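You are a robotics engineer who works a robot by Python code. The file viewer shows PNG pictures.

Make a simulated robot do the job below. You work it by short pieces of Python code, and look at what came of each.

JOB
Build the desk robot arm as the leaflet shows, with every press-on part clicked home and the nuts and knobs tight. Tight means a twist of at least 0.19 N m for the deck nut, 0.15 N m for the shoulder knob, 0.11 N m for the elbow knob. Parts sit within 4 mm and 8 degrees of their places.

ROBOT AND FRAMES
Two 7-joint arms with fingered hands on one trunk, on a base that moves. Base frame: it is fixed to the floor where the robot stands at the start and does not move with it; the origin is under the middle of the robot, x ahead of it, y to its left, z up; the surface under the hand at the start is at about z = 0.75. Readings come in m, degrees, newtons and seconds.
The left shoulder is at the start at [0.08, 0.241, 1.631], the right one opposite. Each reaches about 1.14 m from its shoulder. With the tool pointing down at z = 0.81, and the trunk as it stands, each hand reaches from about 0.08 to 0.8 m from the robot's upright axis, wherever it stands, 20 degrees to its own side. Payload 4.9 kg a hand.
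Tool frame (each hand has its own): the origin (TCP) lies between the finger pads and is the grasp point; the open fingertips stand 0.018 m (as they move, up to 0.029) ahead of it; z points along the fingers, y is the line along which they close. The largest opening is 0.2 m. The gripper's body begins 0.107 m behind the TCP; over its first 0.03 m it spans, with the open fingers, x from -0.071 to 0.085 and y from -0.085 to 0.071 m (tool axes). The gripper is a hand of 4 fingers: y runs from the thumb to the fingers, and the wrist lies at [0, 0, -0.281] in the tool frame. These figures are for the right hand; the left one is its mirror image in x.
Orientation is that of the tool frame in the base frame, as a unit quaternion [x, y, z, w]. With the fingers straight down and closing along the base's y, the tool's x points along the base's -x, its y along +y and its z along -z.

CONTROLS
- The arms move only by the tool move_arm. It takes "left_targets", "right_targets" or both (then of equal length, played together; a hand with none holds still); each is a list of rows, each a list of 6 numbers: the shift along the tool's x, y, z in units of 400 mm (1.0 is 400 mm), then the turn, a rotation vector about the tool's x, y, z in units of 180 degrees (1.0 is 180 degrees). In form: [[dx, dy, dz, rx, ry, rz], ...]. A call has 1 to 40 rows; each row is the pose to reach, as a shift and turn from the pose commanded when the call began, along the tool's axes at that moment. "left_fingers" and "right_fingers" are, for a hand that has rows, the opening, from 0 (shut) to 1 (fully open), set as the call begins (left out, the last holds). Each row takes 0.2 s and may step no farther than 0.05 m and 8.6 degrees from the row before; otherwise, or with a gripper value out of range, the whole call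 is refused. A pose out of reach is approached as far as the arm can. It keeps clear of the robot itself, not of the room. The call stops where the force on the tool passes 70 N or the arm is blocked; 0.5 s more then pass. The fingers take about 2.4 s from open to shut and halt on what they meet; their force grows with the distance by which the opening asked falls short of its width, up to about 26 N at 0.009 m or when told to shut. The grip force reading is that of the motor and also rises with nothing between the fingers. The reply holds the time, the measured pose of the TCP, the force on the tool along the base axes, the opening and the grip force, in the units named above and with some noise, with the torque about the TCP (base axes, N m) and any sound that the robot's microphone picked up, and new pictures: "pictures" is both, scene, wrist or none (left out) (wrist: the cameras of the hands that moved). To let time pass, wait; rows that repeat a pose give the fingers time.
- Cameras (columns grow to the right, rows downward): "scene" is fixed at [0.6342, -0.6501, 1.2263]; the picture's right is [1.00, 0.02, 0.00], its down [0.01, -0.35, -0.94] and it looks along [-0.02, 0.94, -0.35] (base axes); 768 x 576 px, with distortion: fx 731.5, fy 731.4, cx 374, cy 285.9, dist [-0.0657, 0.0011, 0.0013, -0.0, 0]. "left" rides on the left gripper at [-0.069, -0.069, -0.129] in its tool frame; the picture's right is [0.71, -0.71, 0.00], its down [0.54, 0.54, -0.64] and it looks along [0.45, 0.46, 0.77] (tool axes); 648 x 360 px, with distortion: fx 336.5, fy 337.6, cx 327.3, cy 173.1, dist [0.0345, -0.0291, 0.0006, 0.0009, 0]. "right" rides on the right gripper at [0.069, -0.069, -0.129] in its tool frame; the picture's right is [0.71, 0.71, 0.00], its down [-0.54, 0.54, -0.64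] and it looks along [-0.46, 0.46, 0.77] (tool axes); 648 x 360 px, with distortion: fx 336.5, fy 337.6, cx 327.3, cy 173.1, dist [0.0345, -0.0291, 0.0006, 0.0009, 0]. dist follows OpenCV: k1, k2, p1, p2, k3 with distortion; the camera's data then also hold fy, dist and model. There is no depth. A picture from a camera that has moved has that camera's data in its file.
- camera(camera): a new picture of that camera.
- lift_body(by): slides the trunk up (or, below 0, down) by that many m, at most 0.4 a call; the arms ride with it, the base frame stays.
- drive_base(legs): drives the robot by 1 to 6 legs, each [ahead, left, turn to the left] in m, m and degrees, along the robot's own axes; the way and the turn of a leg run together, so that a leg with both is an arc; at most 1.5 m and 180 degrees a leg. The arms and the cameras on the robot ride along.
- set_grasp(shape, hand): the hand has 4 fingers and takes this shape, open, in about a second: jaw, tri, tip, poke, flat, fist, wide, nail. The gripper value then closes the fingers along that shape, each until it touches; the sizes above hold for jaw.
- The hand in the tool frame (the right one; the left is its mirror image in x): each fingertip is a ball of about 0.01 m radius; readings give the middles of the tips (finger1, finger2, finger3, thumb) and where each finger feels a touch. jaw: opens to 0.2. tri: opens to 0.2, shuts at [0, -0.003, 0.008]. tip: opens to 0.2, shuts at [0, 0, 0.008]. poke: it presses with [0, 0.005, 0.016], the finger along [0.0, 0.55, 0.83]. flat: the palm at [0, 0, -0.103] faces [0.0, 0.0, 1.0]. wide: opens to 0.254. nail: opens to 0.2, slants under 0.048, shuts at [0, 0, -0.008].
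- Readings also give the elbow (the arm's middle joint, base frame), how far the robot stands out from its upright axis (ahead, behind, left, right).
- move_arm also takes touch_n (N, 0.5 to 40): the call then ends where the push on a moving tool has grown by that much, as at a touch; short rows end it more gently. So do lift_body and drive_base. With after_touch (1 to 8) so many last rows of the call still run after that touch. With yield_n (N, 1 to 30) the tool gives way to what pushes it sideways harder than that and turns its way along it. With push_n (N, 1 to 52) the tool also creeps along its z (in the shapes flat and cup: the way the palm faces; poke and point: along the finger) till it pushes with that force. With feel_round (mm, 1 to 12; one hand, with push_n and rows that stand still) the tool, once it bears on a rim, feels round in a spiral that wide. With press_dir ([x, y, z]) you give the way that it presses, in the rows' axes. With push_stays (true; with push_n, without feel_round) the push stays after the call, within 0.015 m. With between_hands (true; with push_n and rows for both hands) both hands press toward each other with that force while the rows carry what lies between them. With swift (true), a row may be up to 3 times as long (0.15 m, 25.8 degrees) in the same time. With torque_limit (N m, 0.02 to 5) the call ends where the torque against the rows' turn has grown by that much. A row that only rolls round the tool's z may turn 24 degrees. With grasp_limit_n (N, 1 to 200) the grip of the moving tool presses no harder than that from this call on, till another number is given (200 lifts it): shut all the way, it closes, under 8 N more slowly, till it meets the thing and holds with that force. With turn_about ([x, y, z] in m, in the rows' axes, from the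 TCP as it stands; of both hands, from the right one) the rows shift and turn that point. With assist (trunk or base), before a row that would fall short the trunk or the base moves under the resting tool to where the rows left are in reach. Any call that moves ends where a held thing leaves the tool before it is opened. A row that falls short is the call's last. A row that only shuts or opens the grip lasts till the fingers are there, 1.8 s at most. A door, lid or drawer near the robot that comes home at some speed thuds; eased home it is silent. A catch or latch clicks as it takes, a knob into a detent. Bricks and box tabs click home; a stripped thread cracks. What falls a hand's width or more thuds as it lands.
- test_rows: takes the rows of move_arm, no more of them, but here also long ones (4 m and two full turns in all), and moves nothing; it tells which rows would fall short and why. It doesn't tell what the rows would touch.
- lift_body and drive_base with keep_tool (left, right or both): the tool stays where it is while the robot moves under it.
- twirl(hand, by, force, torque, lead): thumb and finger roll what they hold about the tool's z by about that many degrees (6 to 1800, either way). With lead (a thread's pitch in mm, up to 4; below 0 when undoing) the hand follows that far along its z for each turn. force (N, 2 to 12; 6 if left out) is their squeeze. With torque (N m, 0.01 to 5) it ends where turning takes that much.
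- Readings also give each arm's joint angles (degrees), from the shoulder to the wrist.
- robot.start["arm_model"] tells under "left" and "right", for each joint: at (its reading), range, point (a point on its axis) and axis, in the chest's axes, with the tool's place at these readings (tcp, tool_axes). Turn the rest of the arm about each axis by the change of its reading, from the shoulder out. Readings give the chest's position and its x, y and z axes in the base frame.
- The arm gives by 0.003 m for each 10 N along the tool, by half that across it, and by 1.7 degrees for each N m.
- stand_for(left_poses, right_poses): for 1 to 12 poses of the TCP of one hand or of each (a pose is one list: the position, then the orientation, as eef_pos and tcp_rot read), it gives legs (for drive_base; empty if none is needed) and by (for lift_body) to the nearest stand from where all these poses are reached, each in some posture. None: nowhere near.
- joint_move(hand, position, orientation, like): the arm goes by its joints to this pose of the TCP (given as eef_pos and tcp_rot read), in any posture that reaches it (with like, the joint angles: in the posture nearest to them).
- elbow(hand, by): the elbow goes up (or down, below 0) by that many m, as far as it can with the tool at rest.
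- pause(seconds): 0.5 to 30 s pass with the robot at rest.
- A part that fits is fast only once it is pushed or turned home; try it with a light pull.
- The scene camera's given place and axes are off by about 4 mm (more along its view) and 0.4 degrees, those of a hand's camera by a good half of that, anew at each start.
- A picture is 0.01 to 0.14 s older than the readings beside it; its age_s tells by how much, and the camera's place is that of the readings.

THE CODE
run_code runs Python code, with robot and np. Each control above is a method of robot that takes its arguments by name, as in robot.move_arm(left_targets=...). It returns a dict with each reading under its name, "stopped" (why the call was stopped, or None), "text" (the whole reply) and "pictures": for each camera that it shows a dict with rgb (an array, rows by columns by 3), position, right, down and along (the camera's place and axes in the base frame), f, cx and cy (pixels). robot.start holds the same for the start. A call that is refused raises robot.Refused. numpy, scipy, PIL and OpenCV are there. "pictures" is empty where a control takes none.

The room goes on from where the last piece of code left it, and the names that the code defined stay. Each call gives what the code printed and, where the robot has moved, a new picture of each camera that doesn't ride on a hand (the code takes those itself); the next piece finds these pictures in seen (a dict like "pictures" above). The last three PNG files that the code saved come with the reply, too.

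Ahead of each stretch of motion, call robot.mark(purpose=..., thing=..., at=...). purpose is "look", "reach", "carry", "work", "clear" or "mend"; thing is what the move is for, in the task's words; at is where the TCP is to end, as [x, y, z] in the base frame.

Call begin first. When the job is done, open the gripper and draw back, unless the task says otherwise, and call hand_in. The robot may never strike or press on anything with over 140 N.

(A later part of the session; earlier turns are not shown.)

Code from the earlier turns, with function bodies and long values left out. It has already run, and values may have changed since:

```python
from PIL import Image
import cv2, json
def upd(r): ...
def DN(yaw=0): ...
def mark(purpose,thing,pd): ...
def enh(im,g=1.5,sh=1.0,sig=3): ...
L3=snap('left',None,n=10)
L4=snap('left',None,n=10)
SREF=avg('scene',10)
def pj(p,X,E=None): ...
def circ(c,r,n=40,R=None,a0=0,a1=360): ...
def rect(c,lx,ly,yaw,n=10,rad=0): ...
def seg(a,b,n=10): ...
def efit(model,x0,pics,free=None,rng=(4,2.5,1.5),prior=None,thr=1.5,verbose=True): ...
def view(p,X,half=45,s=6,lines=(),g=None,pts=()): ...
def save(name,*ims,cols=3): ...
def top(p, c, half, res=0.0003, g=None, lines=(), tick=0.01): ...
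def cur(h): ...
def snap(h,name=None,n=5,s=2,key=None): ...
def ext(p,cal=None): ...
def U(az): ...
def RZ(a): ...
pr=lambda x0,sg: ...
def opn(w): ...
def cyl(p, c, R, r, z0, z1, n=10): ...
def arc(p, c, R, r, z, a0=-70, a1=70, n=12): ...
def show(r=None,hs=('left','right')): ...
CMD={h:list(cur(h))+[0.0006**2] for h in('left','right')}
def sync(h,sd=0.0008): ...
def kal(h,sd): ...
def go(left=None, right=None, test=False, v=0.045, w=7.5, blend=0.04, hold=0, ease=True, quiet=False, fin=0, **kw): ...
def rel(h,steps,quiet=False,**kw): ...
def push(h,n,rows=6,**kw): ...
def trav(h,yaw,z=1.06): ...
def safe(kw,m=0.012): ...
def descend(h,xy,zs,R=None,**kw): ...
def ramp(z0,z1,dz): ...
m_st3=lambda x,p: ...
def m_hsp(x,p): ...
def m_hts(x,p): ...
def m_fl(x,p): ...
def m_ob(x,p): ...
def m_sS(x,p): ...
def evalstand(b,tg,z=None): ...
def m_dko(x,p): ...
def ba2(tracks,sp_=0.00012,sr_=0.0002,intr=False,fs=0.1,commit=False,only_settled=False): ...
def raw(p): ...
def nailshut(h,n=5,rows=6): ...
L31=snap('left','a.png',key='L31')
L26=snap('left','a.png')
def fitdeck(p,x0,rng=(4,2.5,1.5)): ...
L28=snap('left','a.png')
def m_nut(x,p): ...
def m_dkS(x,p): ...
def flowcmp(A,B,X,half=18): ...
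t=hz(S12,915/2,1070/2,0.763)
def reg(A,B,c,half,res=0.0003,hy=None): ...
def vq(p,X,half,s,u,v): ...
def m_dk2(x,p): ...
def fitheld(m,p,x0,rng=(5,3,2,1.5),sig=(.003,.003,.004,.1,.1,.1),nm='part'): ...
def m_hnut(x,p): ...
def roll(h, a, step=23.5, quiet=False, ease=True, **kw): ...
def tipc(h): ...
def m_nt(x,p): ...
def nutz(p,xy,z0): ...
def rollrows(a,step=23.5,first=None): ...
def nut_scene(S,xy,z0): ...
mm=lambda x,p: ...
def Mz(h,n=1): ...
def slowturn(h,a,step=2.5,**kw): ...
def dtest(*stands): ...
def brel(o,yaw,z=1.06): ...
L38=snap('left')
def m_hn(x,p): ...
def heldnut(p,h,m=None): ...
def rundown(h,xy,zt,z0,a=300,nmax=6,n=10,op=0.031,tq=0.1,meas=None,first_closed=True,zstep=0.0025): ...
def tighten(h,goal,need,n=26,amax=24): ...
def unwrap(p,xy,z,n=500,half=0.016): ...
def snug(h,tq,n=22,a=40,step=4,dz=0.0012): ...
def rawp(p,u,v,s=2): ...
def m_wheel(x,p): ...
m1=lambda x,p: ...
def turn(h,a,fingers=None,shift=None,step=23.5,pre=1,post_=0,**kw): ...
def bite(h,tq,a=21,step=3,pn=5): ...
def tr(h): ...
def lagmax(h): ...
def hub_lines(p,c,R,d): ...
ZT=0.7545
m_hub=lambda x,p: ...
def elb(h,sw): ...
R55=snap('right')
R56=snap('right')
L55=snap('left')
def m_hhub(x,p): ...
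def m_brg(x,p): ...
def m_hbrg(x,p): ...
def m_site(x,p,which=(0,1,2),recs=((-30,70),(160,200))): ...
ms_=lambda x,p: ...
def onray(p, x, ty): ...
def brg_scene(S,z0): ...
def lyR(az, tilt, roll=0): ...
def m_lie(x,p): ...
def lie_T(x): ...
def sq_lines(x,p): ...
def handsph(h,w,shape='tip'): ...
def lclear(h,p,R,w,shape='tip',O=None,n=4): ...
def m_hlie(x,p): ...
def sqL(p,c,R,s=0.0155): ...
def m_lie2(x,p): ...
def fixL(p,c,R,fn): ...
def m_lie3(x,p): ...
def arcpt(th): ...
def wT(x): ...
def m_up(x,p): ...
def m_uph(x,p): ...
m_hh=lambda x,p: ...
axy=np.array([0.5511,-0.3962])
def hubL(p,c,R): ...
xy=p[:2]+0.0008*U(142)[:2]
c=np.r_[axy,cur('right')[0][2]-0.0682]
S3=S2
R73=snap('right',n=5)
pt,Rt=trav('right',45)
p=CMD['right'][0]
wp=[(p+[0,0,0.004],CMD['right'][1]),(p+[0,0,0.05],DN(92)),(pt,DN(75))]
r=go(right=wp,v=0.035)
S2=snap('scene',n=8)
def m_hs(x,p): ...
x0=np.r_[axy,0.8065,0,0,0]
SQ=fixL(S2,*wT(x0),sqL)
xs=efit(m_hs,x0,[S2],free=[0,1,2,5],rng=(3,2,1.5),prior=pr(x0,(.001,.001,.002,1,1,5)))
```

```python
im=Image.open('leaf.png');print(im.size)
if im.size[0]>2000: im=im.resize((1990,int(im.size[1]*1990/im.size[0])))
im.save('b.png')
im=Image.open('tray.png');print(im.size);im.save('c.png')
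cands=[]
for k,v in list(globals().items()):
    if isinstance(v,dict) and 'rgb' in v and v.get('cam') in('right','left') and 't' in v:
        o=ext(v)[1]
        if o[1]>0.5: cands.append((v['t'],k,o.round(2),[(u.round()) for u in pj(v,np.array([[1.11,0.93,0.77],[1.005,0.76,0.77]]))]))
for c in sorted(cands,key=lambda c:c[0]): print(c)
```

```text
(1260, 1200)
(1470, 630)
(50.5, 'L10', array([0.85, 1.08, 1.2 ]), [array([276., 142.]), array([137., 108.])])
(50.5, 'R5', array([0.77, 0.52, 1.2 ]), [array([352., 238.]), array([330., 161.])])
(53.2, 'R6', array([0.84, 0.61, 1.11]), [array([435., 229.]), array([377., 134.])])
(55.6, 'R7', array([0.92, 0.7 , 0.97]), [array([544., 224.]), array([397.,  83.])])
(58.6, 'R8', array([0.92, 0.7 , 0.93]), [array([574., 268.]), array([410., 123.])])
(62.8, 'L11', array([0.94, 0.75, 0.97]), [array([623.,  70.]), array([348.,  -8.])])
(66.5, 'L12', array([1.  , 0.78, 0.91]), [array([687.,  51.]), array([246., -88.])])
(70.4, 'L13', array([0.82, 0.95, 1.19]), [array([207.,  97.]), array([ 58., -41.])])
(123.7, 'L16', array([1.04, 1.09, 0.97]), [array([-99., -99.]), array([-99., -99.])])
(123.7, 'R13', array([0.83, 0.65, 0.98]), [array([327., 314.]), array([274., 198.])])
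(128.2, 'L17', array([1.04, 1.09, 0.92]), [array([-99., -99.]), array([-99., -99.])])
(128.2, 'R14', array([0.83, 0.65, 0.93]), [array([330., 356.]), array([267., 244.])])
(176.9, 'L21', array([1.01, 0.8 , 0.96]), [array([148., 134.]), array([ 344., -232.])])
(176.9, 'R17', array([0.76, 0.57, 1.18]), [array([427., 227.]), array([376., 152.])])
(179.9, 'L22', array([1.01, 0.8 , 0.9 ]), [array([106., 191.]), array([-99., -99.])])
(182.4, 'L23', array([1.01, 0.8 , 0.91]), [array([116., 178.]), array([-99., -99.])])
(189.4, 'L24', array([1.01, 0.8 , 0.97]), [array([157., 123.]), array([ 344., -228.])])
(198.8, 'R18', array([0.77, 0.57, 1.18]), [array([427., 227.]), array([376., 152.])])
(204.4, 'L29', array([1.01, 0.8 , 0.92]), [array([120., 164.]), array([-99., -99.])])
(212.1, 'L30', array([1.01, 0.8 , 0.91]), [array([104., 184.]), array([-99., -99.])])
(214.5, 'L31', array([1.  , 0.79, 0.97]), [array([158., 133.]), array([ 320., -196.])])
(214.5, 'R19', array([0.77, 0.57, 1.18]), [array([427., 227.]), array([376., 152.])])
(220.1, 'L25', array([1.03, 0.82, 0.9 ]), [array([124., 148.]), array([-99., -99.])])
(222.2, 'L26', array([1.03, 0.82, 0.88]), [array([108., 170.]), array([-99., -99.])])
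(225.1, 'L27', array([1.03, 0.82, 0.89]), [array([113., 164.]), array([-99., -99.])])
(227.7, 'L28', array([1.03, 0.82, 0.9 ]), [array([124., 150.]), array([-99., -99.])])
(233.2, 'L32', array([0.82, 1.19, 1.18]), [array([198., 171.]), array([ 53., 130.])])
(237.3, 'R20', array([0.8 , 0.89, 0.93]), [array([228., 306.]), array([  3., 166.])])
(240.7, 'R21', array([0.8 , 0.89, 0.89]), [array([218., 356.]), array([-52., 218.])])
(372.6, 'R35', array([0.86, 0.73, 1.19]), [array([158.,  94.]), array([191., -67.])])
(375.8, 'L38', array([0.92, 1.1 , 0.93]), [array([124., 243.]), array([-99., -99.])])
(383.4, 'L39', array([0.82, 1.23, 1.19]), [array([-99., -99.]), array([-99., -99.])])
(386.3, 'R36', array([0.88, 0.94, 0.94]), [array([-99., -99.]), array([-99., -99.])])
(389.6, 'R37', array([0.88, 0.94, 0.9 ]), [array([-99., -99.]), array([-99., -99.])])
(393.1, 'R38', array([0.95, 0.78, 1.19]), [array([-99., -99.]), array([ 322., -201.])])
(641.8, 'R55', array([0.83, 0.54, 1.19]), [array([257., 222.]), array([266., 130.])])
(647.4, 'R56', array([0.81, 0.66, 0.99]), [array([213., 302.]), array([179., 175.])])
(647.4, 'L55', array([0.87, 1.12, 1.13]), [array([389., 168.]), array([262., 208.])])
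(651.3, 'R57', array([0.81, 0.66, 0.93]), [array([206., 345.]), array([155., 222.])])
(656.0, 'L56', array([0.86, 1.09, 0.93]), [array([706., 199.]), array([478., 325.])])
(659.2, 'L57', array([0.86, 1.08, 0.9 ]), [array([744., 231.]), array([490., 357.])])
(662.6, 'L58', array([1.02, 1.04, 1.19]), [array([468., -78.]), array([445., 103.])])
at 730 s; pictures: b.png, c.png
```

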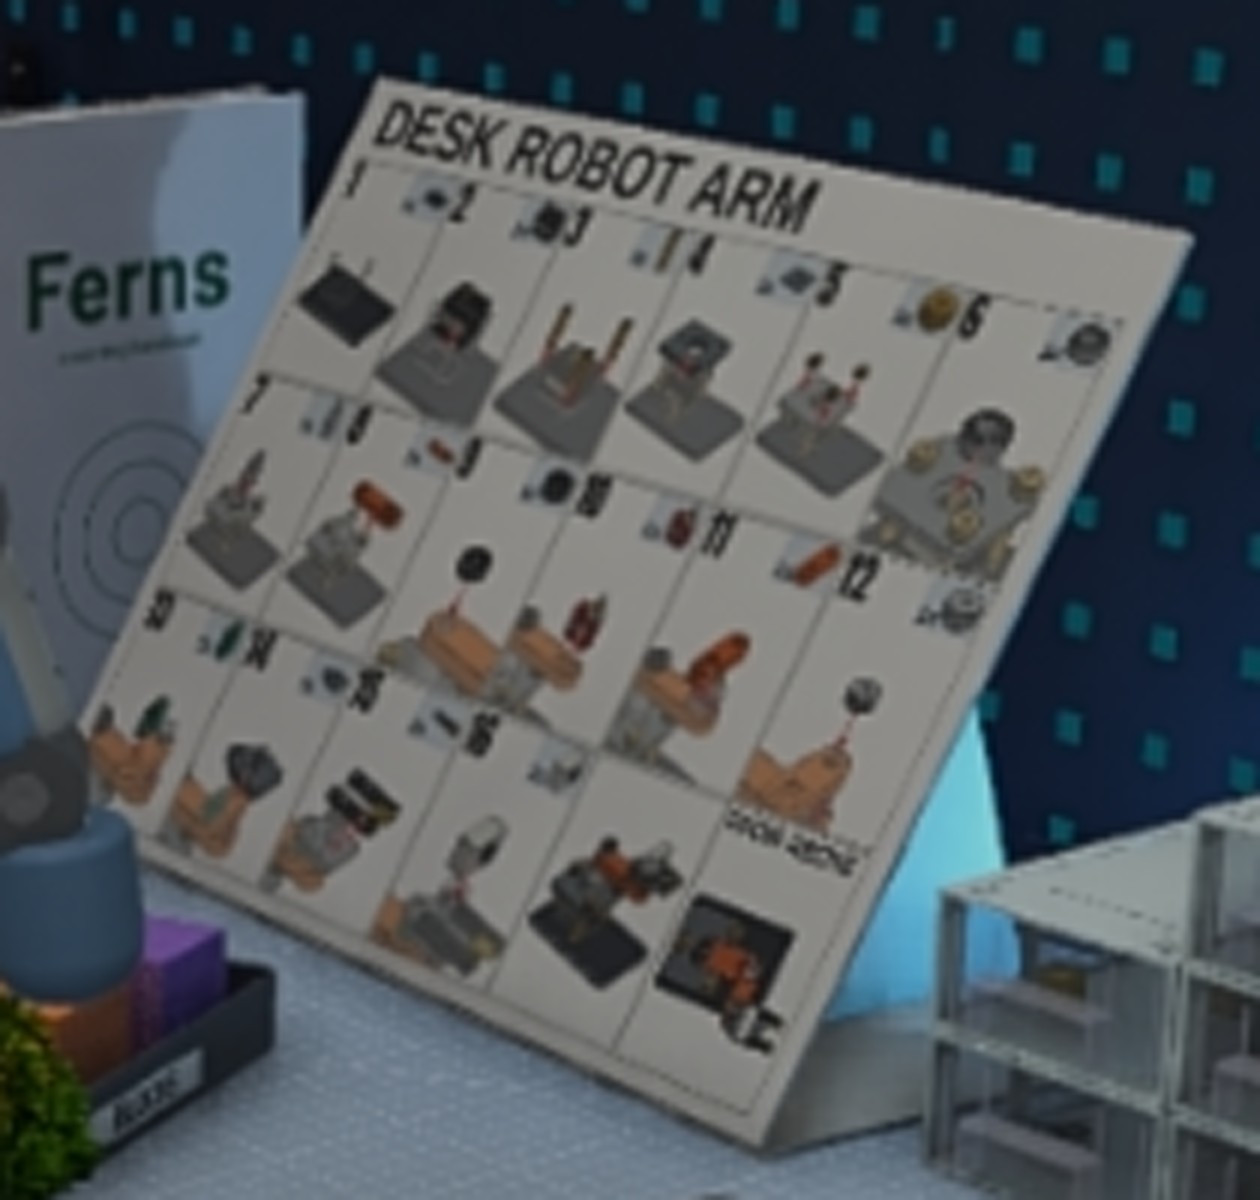

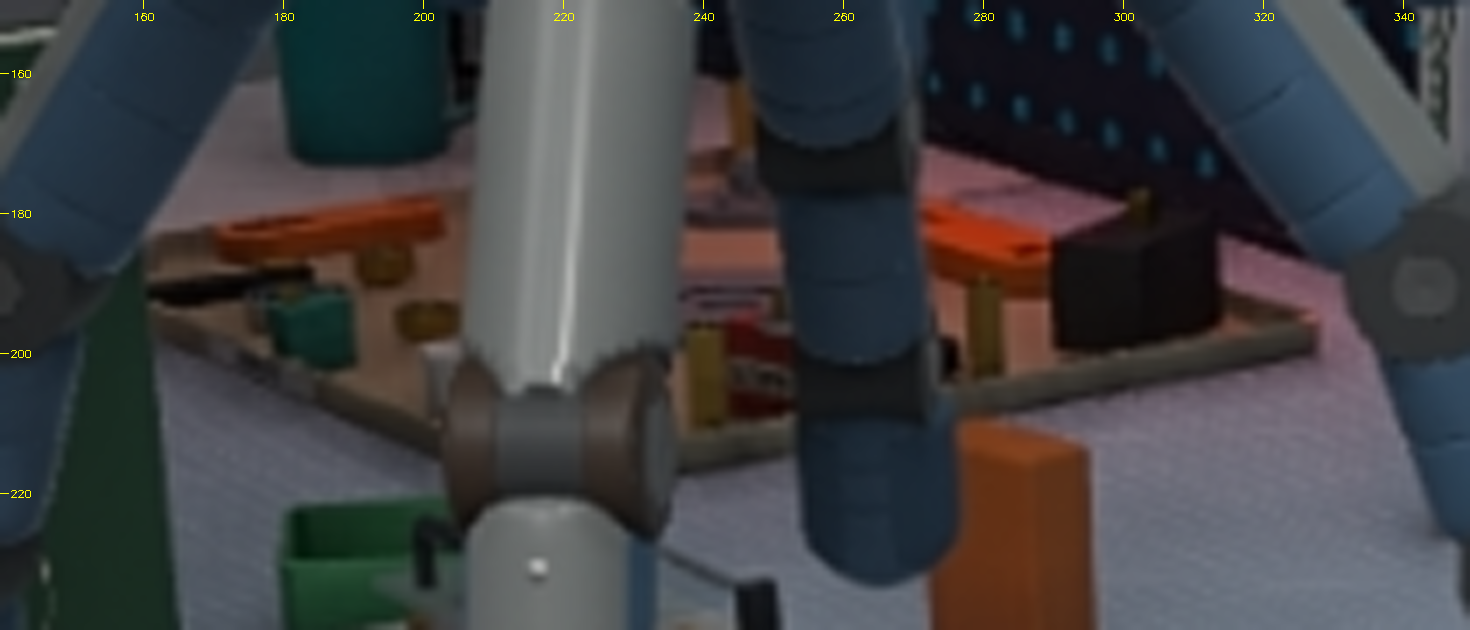

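```python
def big(p,s=3): return np.ascontiguousarray(cv2.resize(p['rgb'],None,fx=s,fy=s,interpolation=cv2.INTER_CUBIC)[::-1,::-1])
Image.fromarray(enh(big(L3),1.4,0.7,3)).save('a.png');Image.fromarray(enh(big(L4),1.4,0.7,3)).save('b.png')
save('c.png',top(L55,(0.98,0.92,0.765),0.24,res=0.0005),top(R55,(0.98,0.92,0.765),0.24,res=0.0005))
```

```text
at 730 s; pictures: a.png, b.png, c.png
```

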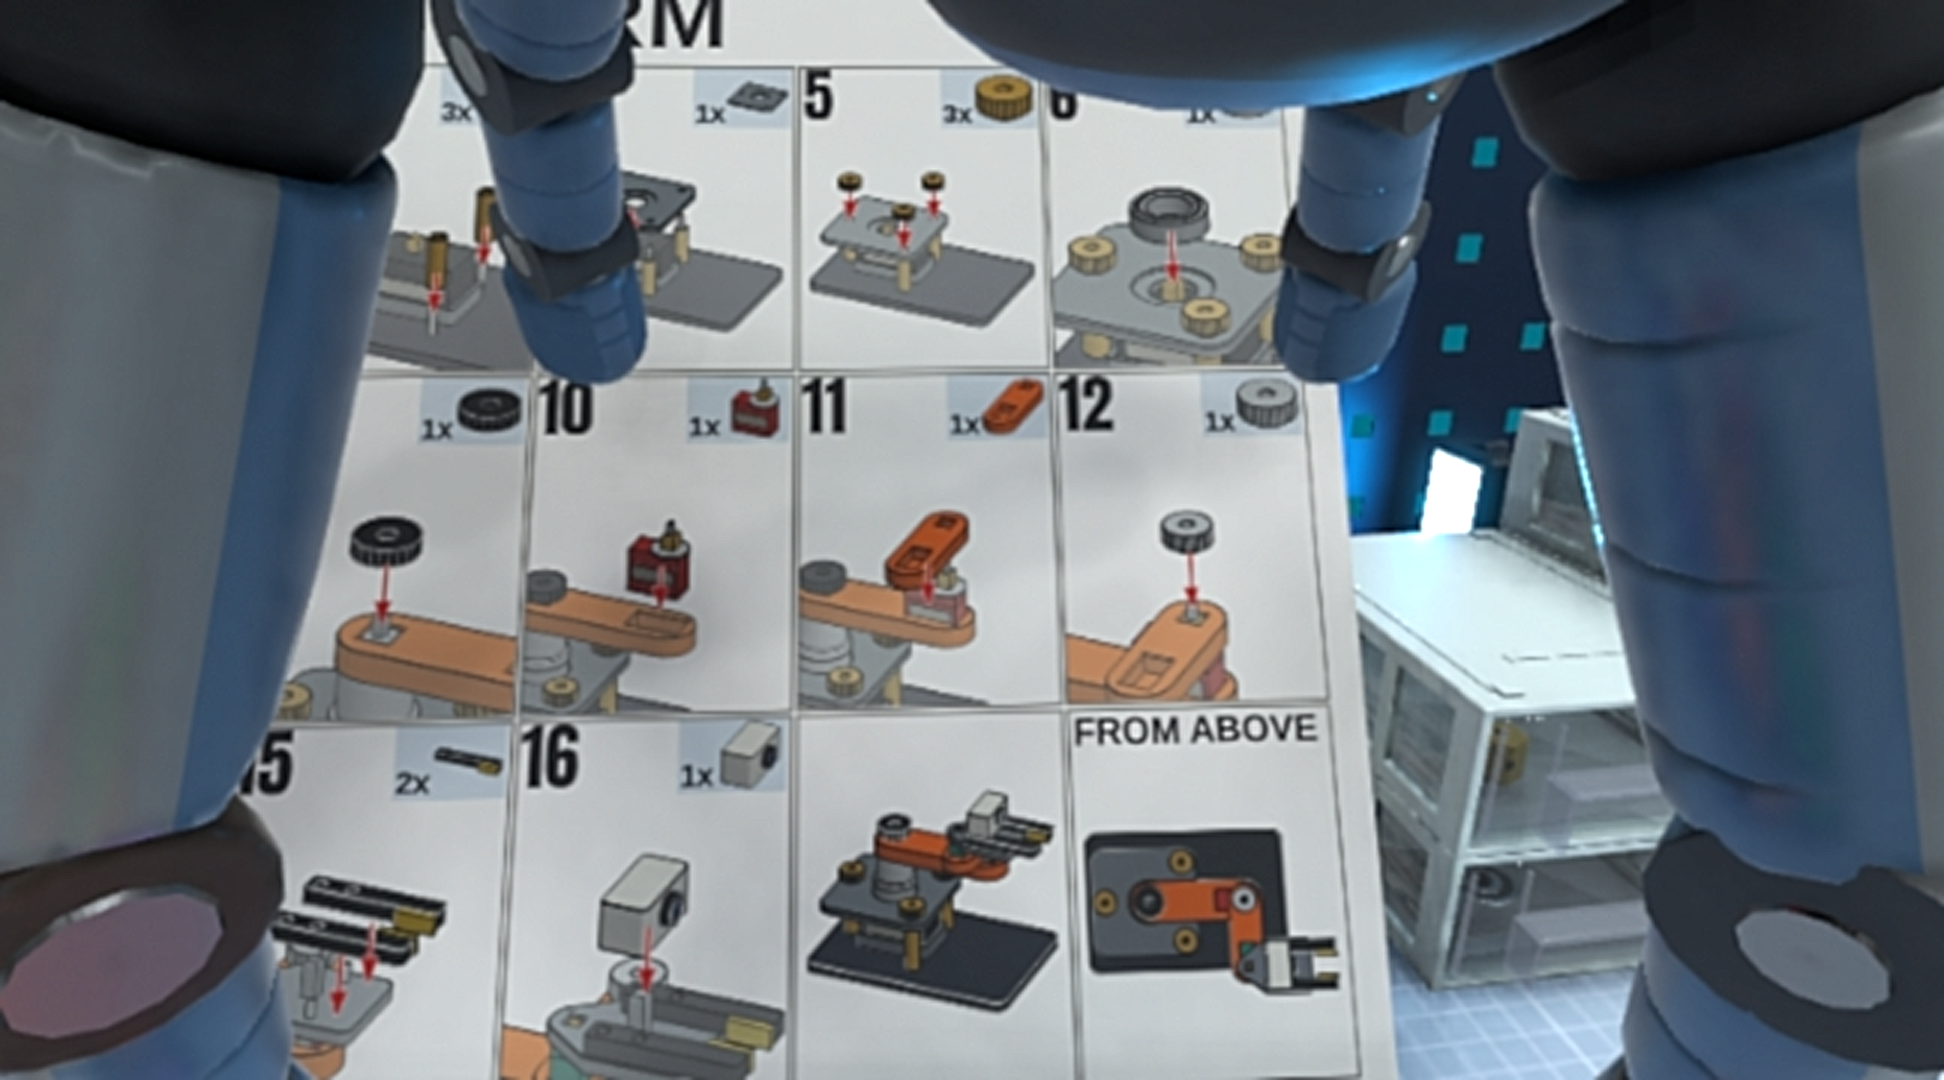

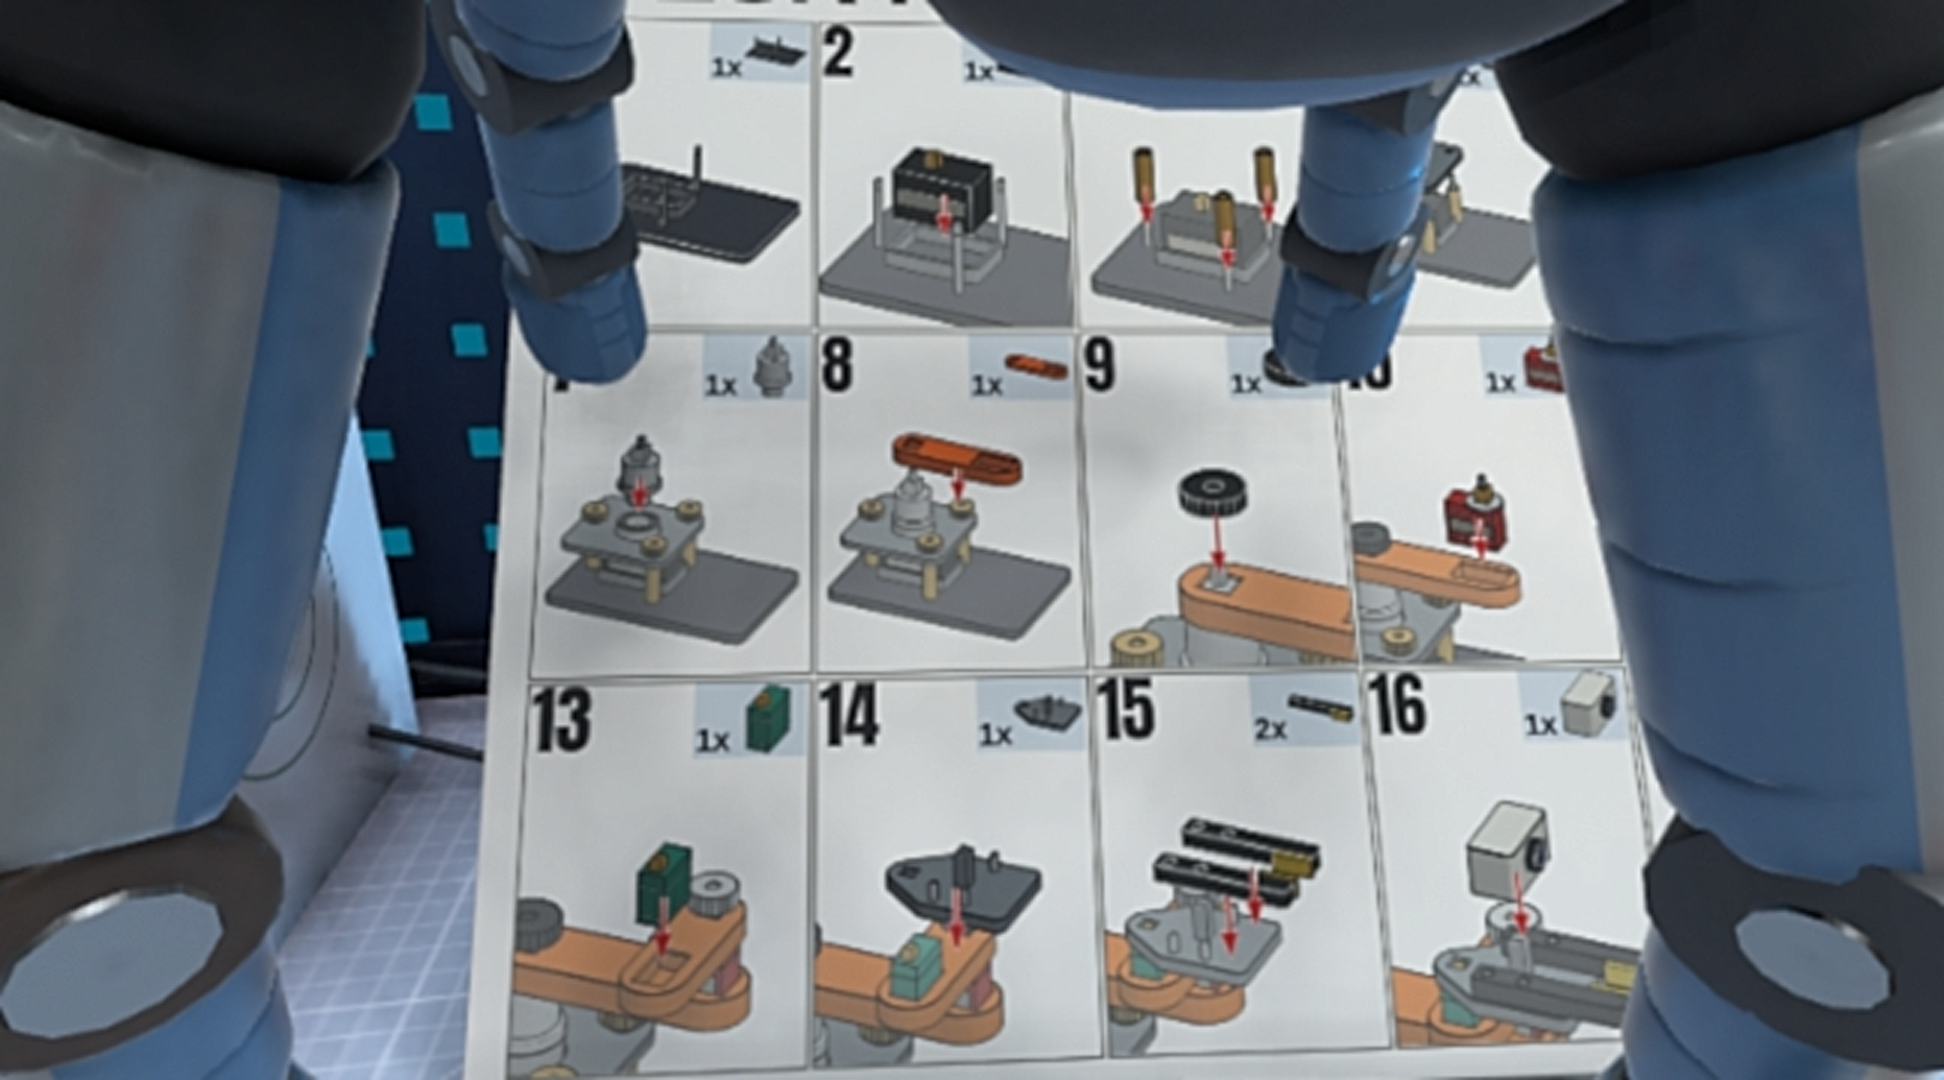

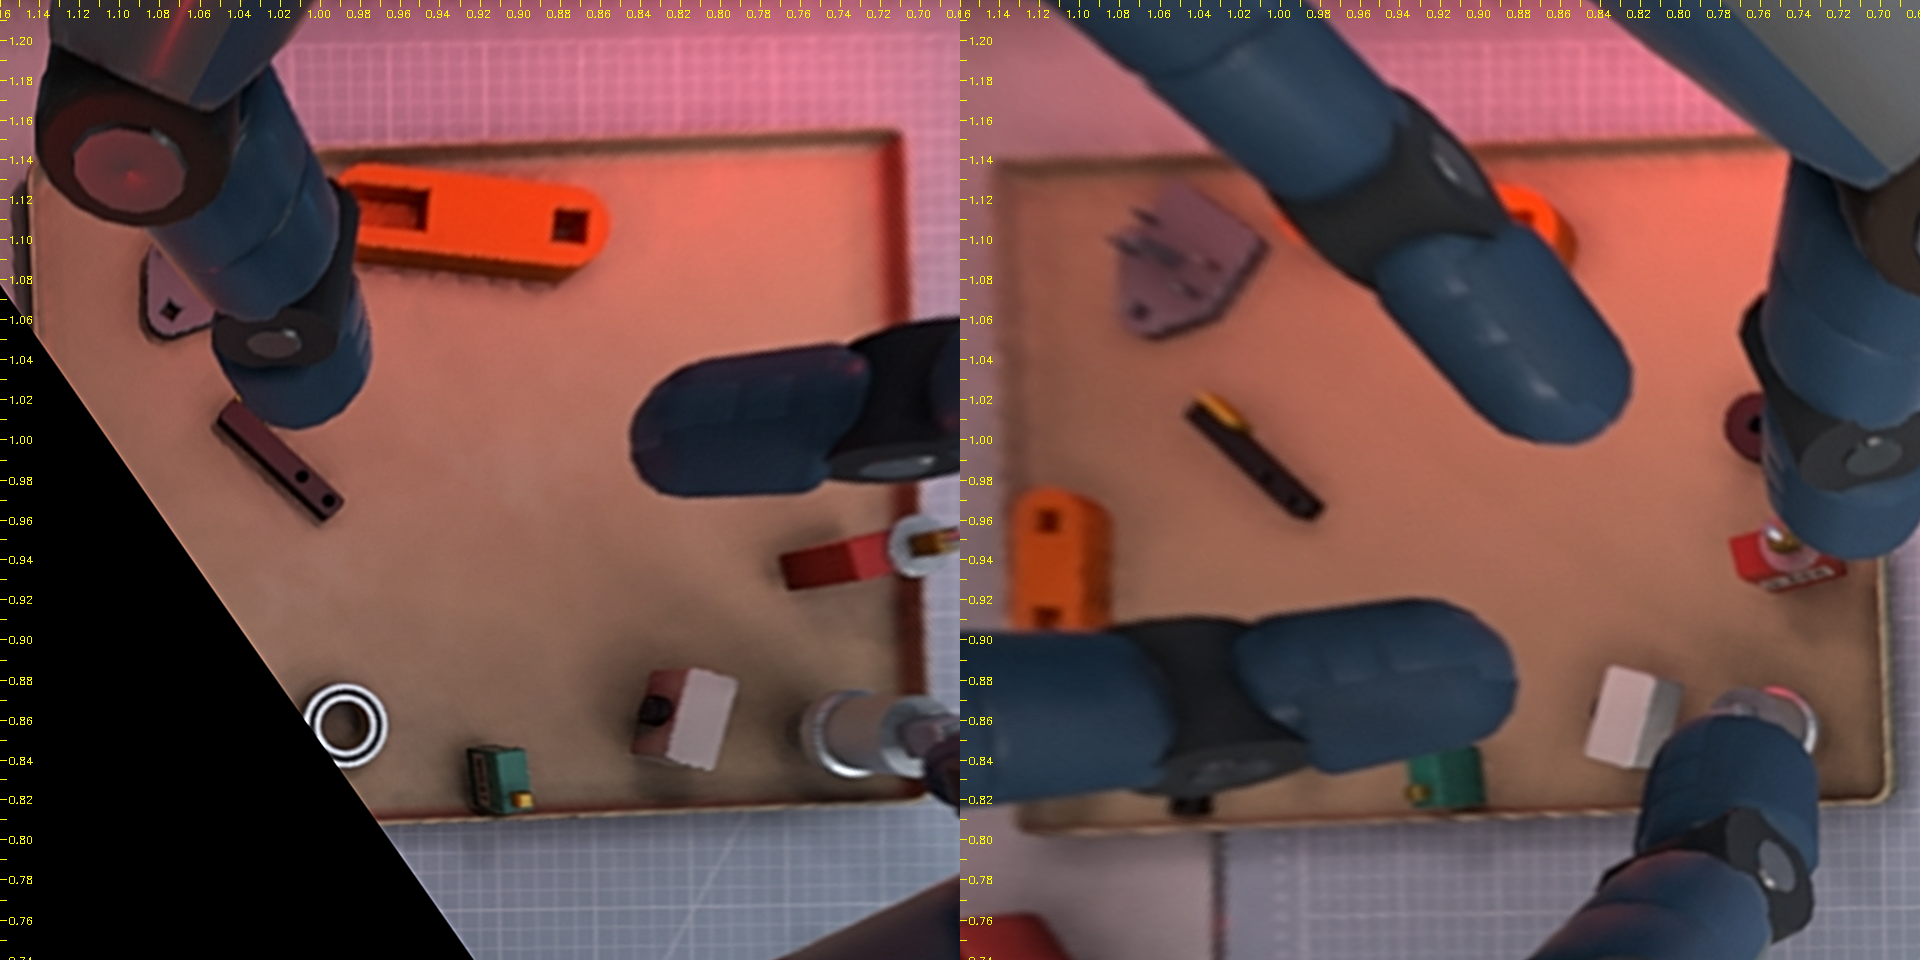

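```python
save('a.png',*[view(p,(1.115,0.93,0.765),half=105,s=3) for p in (L31,L28,L26,L38,L55,R56)])
for n in ['TRAY','TR','xt','xtray','m_tray']:
    if n in globals(): print(n,globals()[n])
```

```text
at 730 s; pictures: a.png
```

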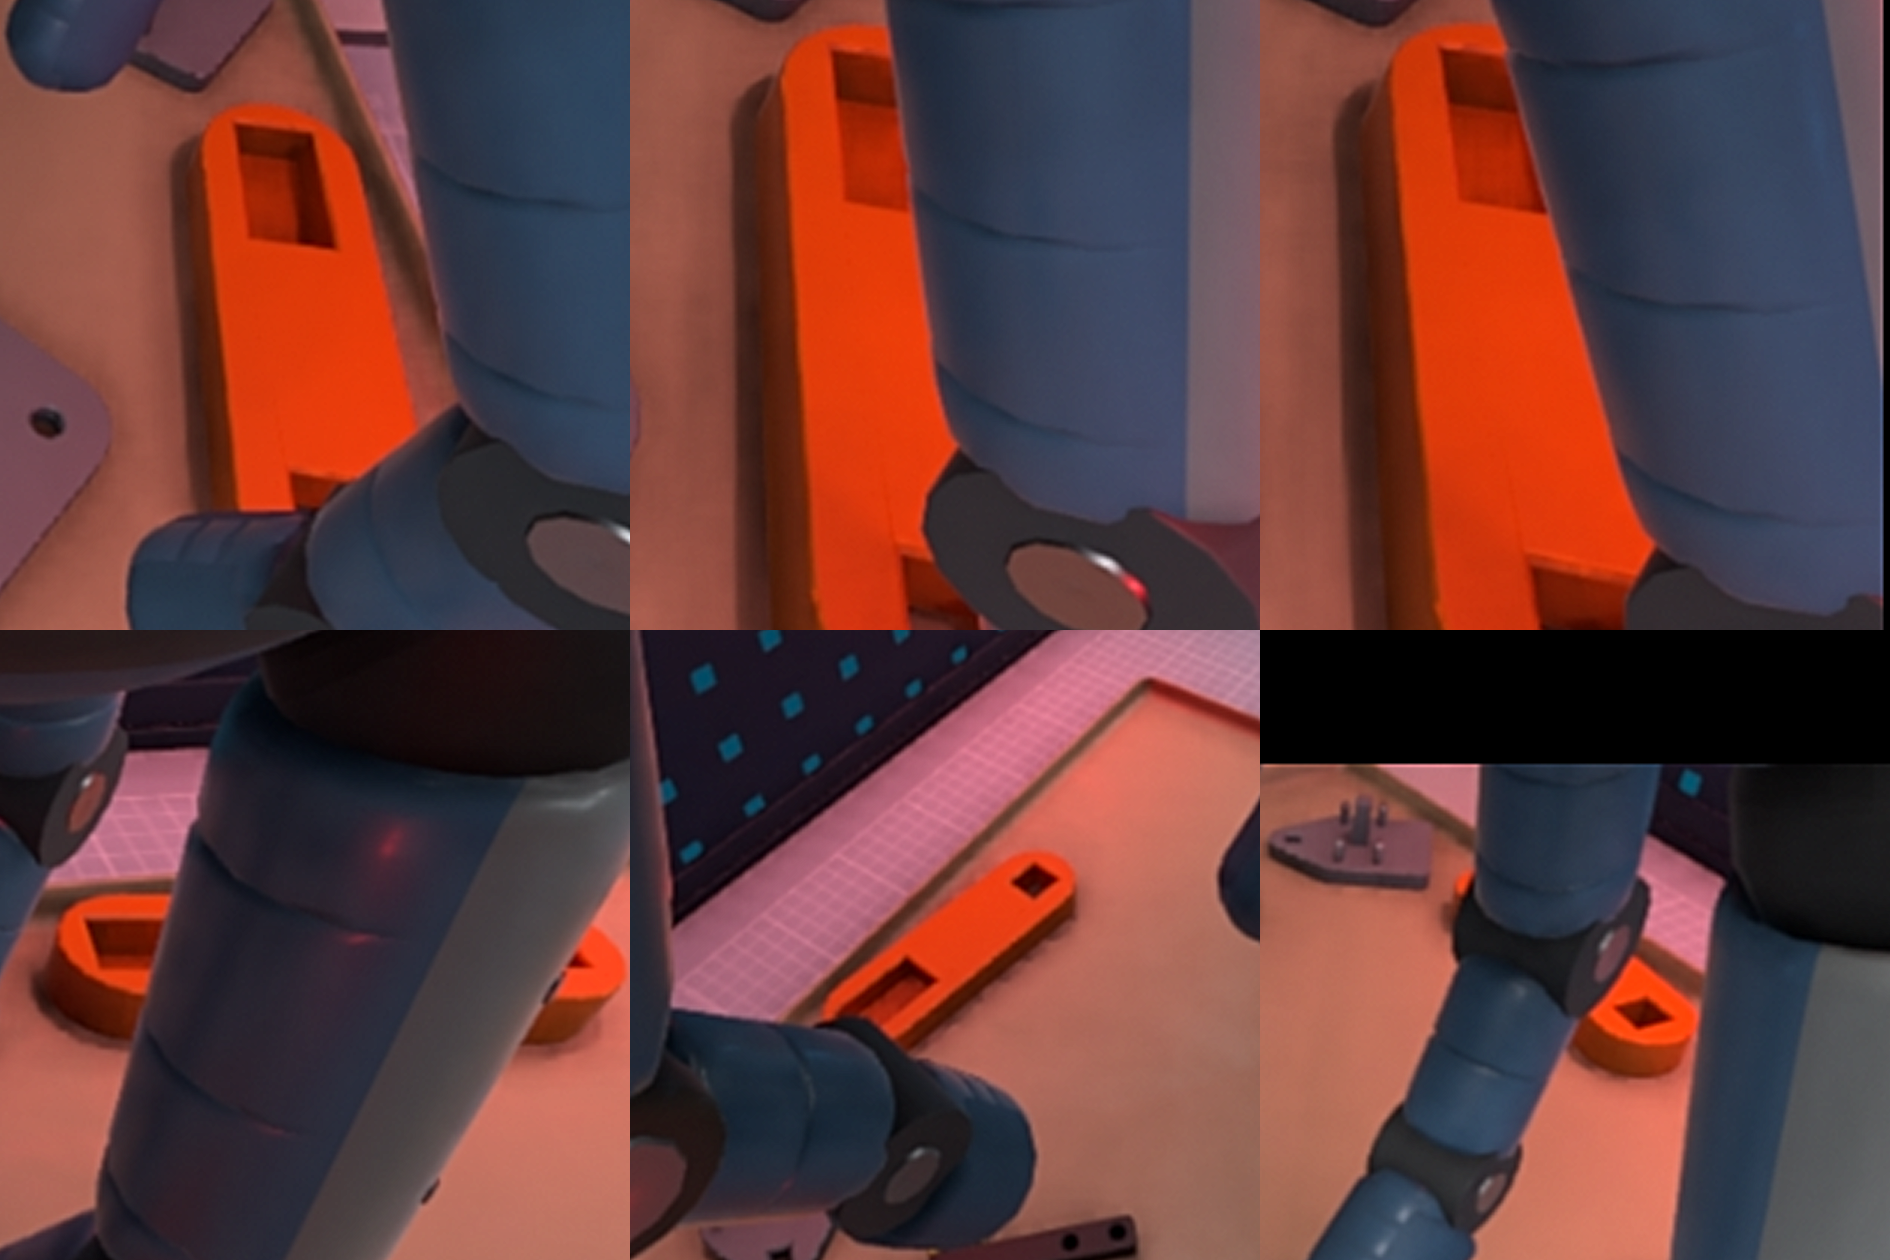

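```python
def link_lines(d,th=None,side=0):
    # origin: square hole centre on the top face, x toward the pocket
    w,e0,Lc,s,a,b,pw=d[:7]
    L=[circ((e0,0,0),w,16,a0=90,a1=270),circ((Lc,0,0),w,16,a0=-90,a1=90),seg((e0,w,0),(Lc,w,0),14),seg((e0,-w,0),(Lc,-w,0),14)]
    L+=rect((0,0,0),s,s,0,4,0.0015)+rect(((a+b)/2,0,0),b-a,pw,0,5,0.0015)
    if side: L+=[seg((e0,side*w,-th),(Lc,side*w,-th),12)]
    return L
def masked(L,p,fn):
    # keep only segments whose pixels near the line show the part's colour
    out=[]
    for l in L:
        u=pj(p,l);ok=[fn(p,q) for q in u];run=[]
        for q,k in zip(range(len(l)),ok):
            if k: run.append(q)
            if (not k or q==len(l)-1):
                if len(run)>1: out.append(run_:=(id(l),run))
                run=[]
    return out
def isor(p,q,r=2):
    u,v=int(round(q[0])),int(round(q[1]))
    if not(r<u<p['rgb'].shape[1]-r-1 and r<v<p['rgb'].shape[0]-r-1): return False
    a=p['rgb'][v-r:v+r+1,u-r:u+r+1].reshape(-1,3).astype(float);return ((a[:,0]>2.2*a[:,2]+20).any()) and not (a[:,2]>a[:,0]*0.95).any()
def vis_model(model,x0,pics,fn):
    keep={}
    for p in pics:
        K=[]
        for i,l in enumerate(model(np.array(x0,float),p)):
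            ok=[fn(p,q) for q in pj(p,l)];run=[]
            for q,k in enumerate(ok+[False]):
                if k: run.append(q)
                else:
                    if len(run)>1: K.append((i,run))
                    run=[]
        keep[id(p)]=K
    def m(x,p):
        L=model(x,p);return [L[i][run] for i,run in keep[id(p)]]
    return m
def m_ua(x,p):
    R=RZ(x[3]);return [x[:3]+R.apply(l) for l in link_lines(x[4:11],x[2]-ZT,1)]
x0=np.array([1.1055,0.876,0.7705,84,0.020,0.0,0.095,0.0165,0.070,0.106,0.0195])
for it in range(2):
    m=vis_model(m_ua,x0,[L55,R56,L38],isor)
    xu=efit(m,x0,[L55,R56,L38],rng=(4,3,2,1.5) if it==0 else (2,1.5),prior=pr(x0,(.005,.005,.003,5,.003,.003,.01,.003,.01,.01,.003)));x0=xu
save('a.png',*[view(p,(1.115,0.93,0.765),half=105,s=4,lines=m_ua(xu,p)) for p in (L55,R56,L38,L31)],cols=2)
```

```text
fit [ 1.1045  0.8769  0.7682 83.7827  0.0203  0.001   0.0934  0.0159  0.0714  0.1082  0.0206] n 145/167 med 0.21 px
fit [ 1.1044  0.8768  0.7684 83.7592  0.0203  0.0015  0.0932  0.0157  0.0717  0.1083  0.0203] n 142/168 med 0.18 px
at 730 s; pictures: a.png
```

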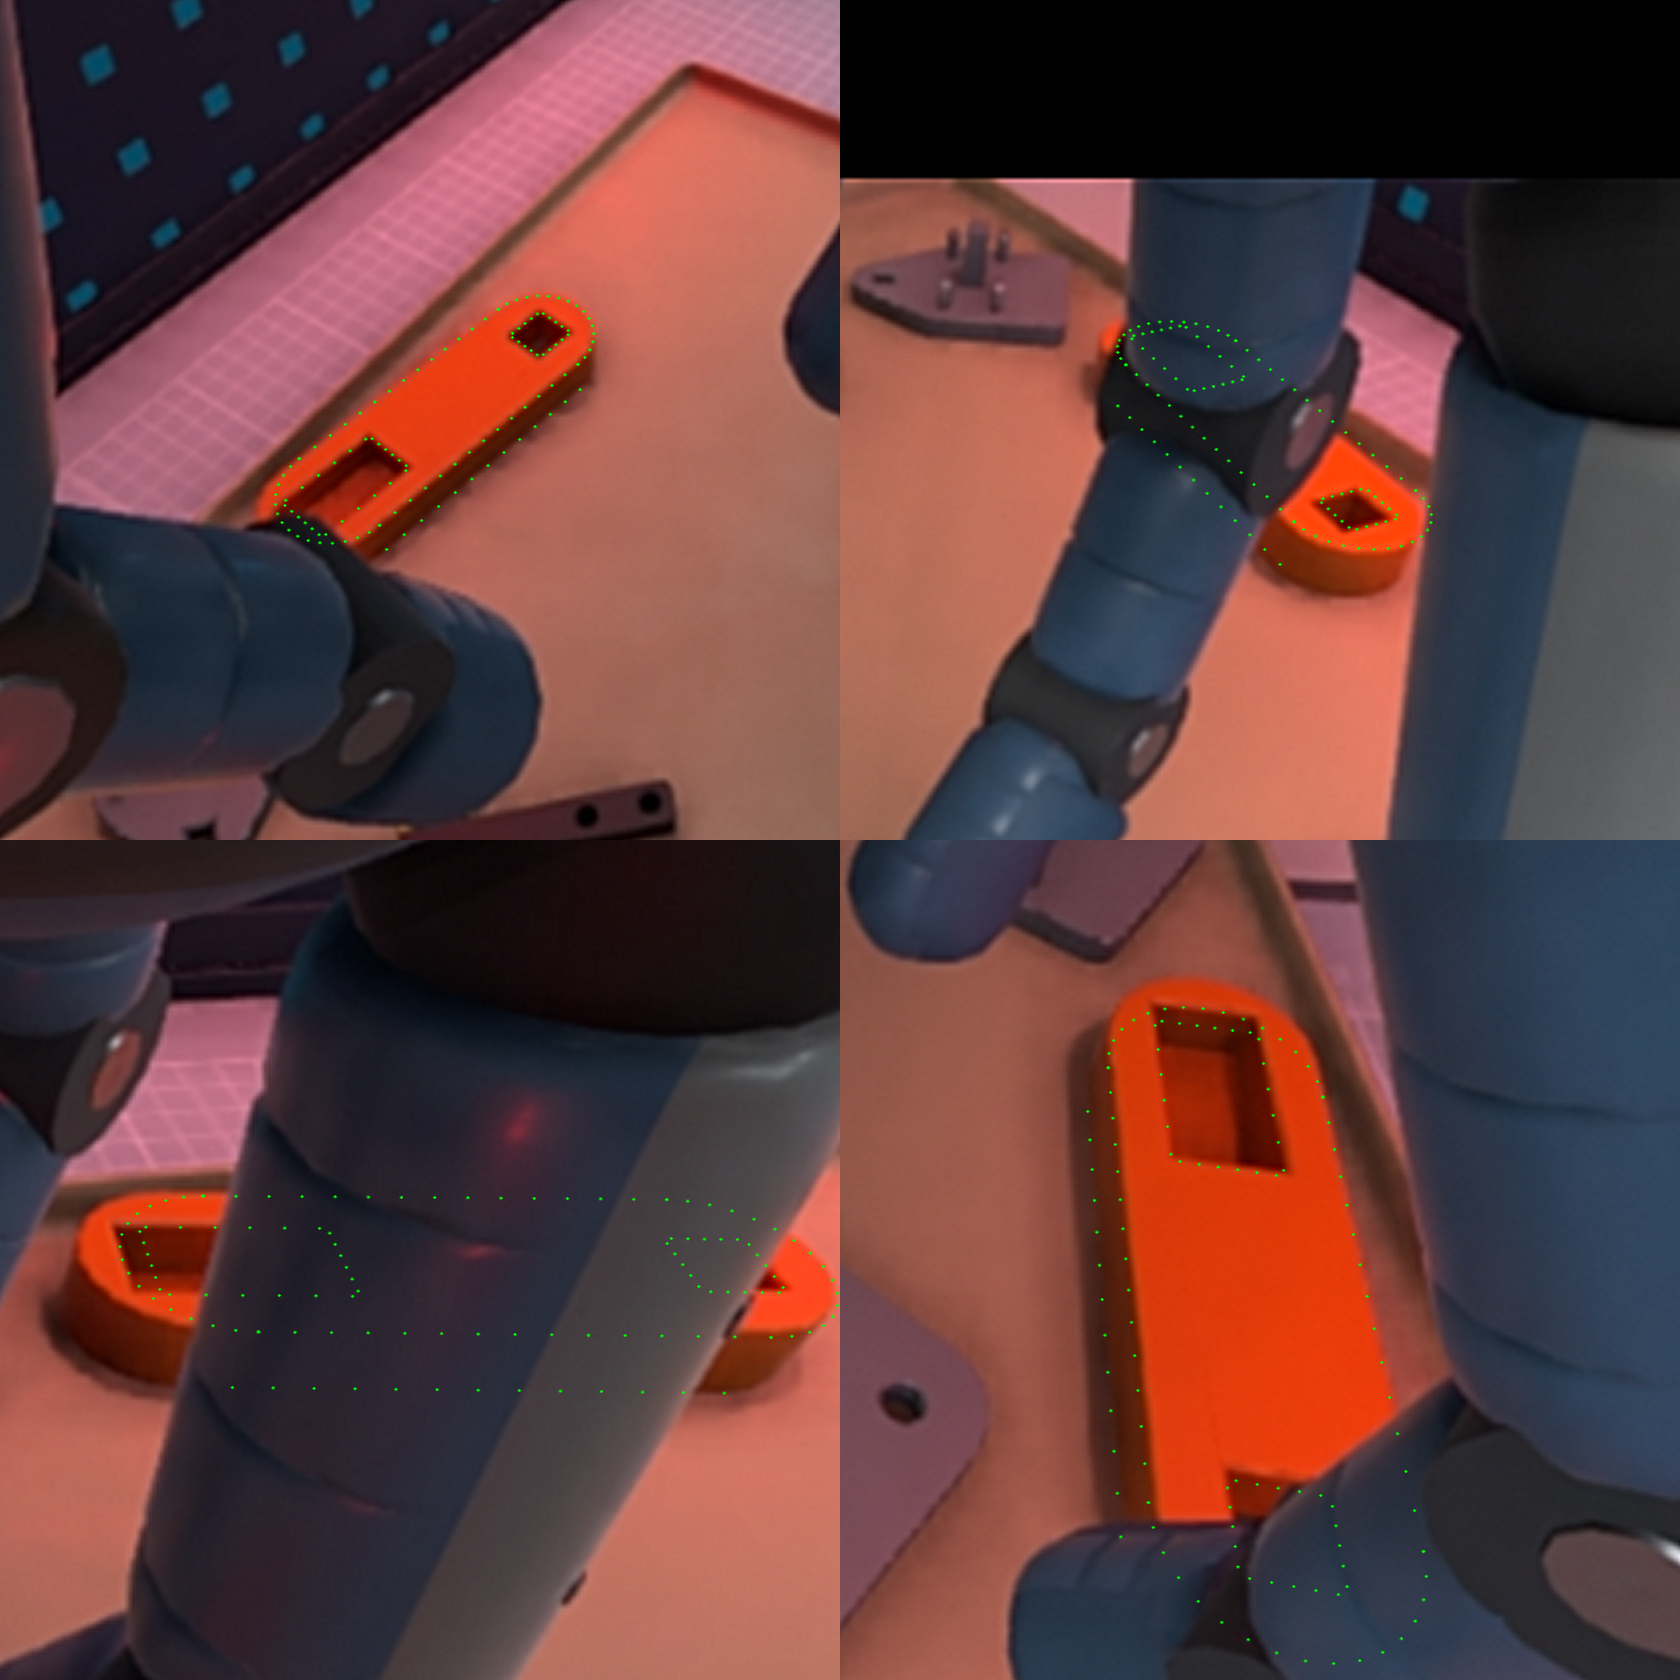

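```python
x0=xu.copy();x0[6]=0.102;x0[9]=0.1135;x0[2]=0.769
for it in range(2):
    m=vis_model(m_ua,x0,[L55,L38,L31],isor)
    xu=efit(m,x0,[L55,L38,L31],rng=(3,2,1.5) if it==0 else (2,1.5),prior=pr(x0,(.005,.005,.003,5,.003,.003,.01,.003,.01,.01,.003)));x0=xu
UA=xu[4:11].copy()
save('a.png',*[view(p,(1.125,0.95,0.765),half=60,s=7.5,lines=m_ua(xu,p)) for p in (L55,L31)],top(L55,(1.12,0.92,0.765),0.09,res=0.0002),top(L31,(1.12,0.95,0.765),0.09,res=0.0002),cols=2)
```

```text
fit [ 1.1047  0.8776  0.7689 83.8131  0.0201  0.001   0.1006  0.0166  0.0712  0.1126  0.0205] n 206/206 med 0.28 px
fit [ 1.1047  0.8775  0.7688 83.8009  0.0201  0.001   0.1006  0.0166  0.0712  0.1127  0.0205] n 206/206 med 0.26 px
at 730 s; pictures: a.png
```

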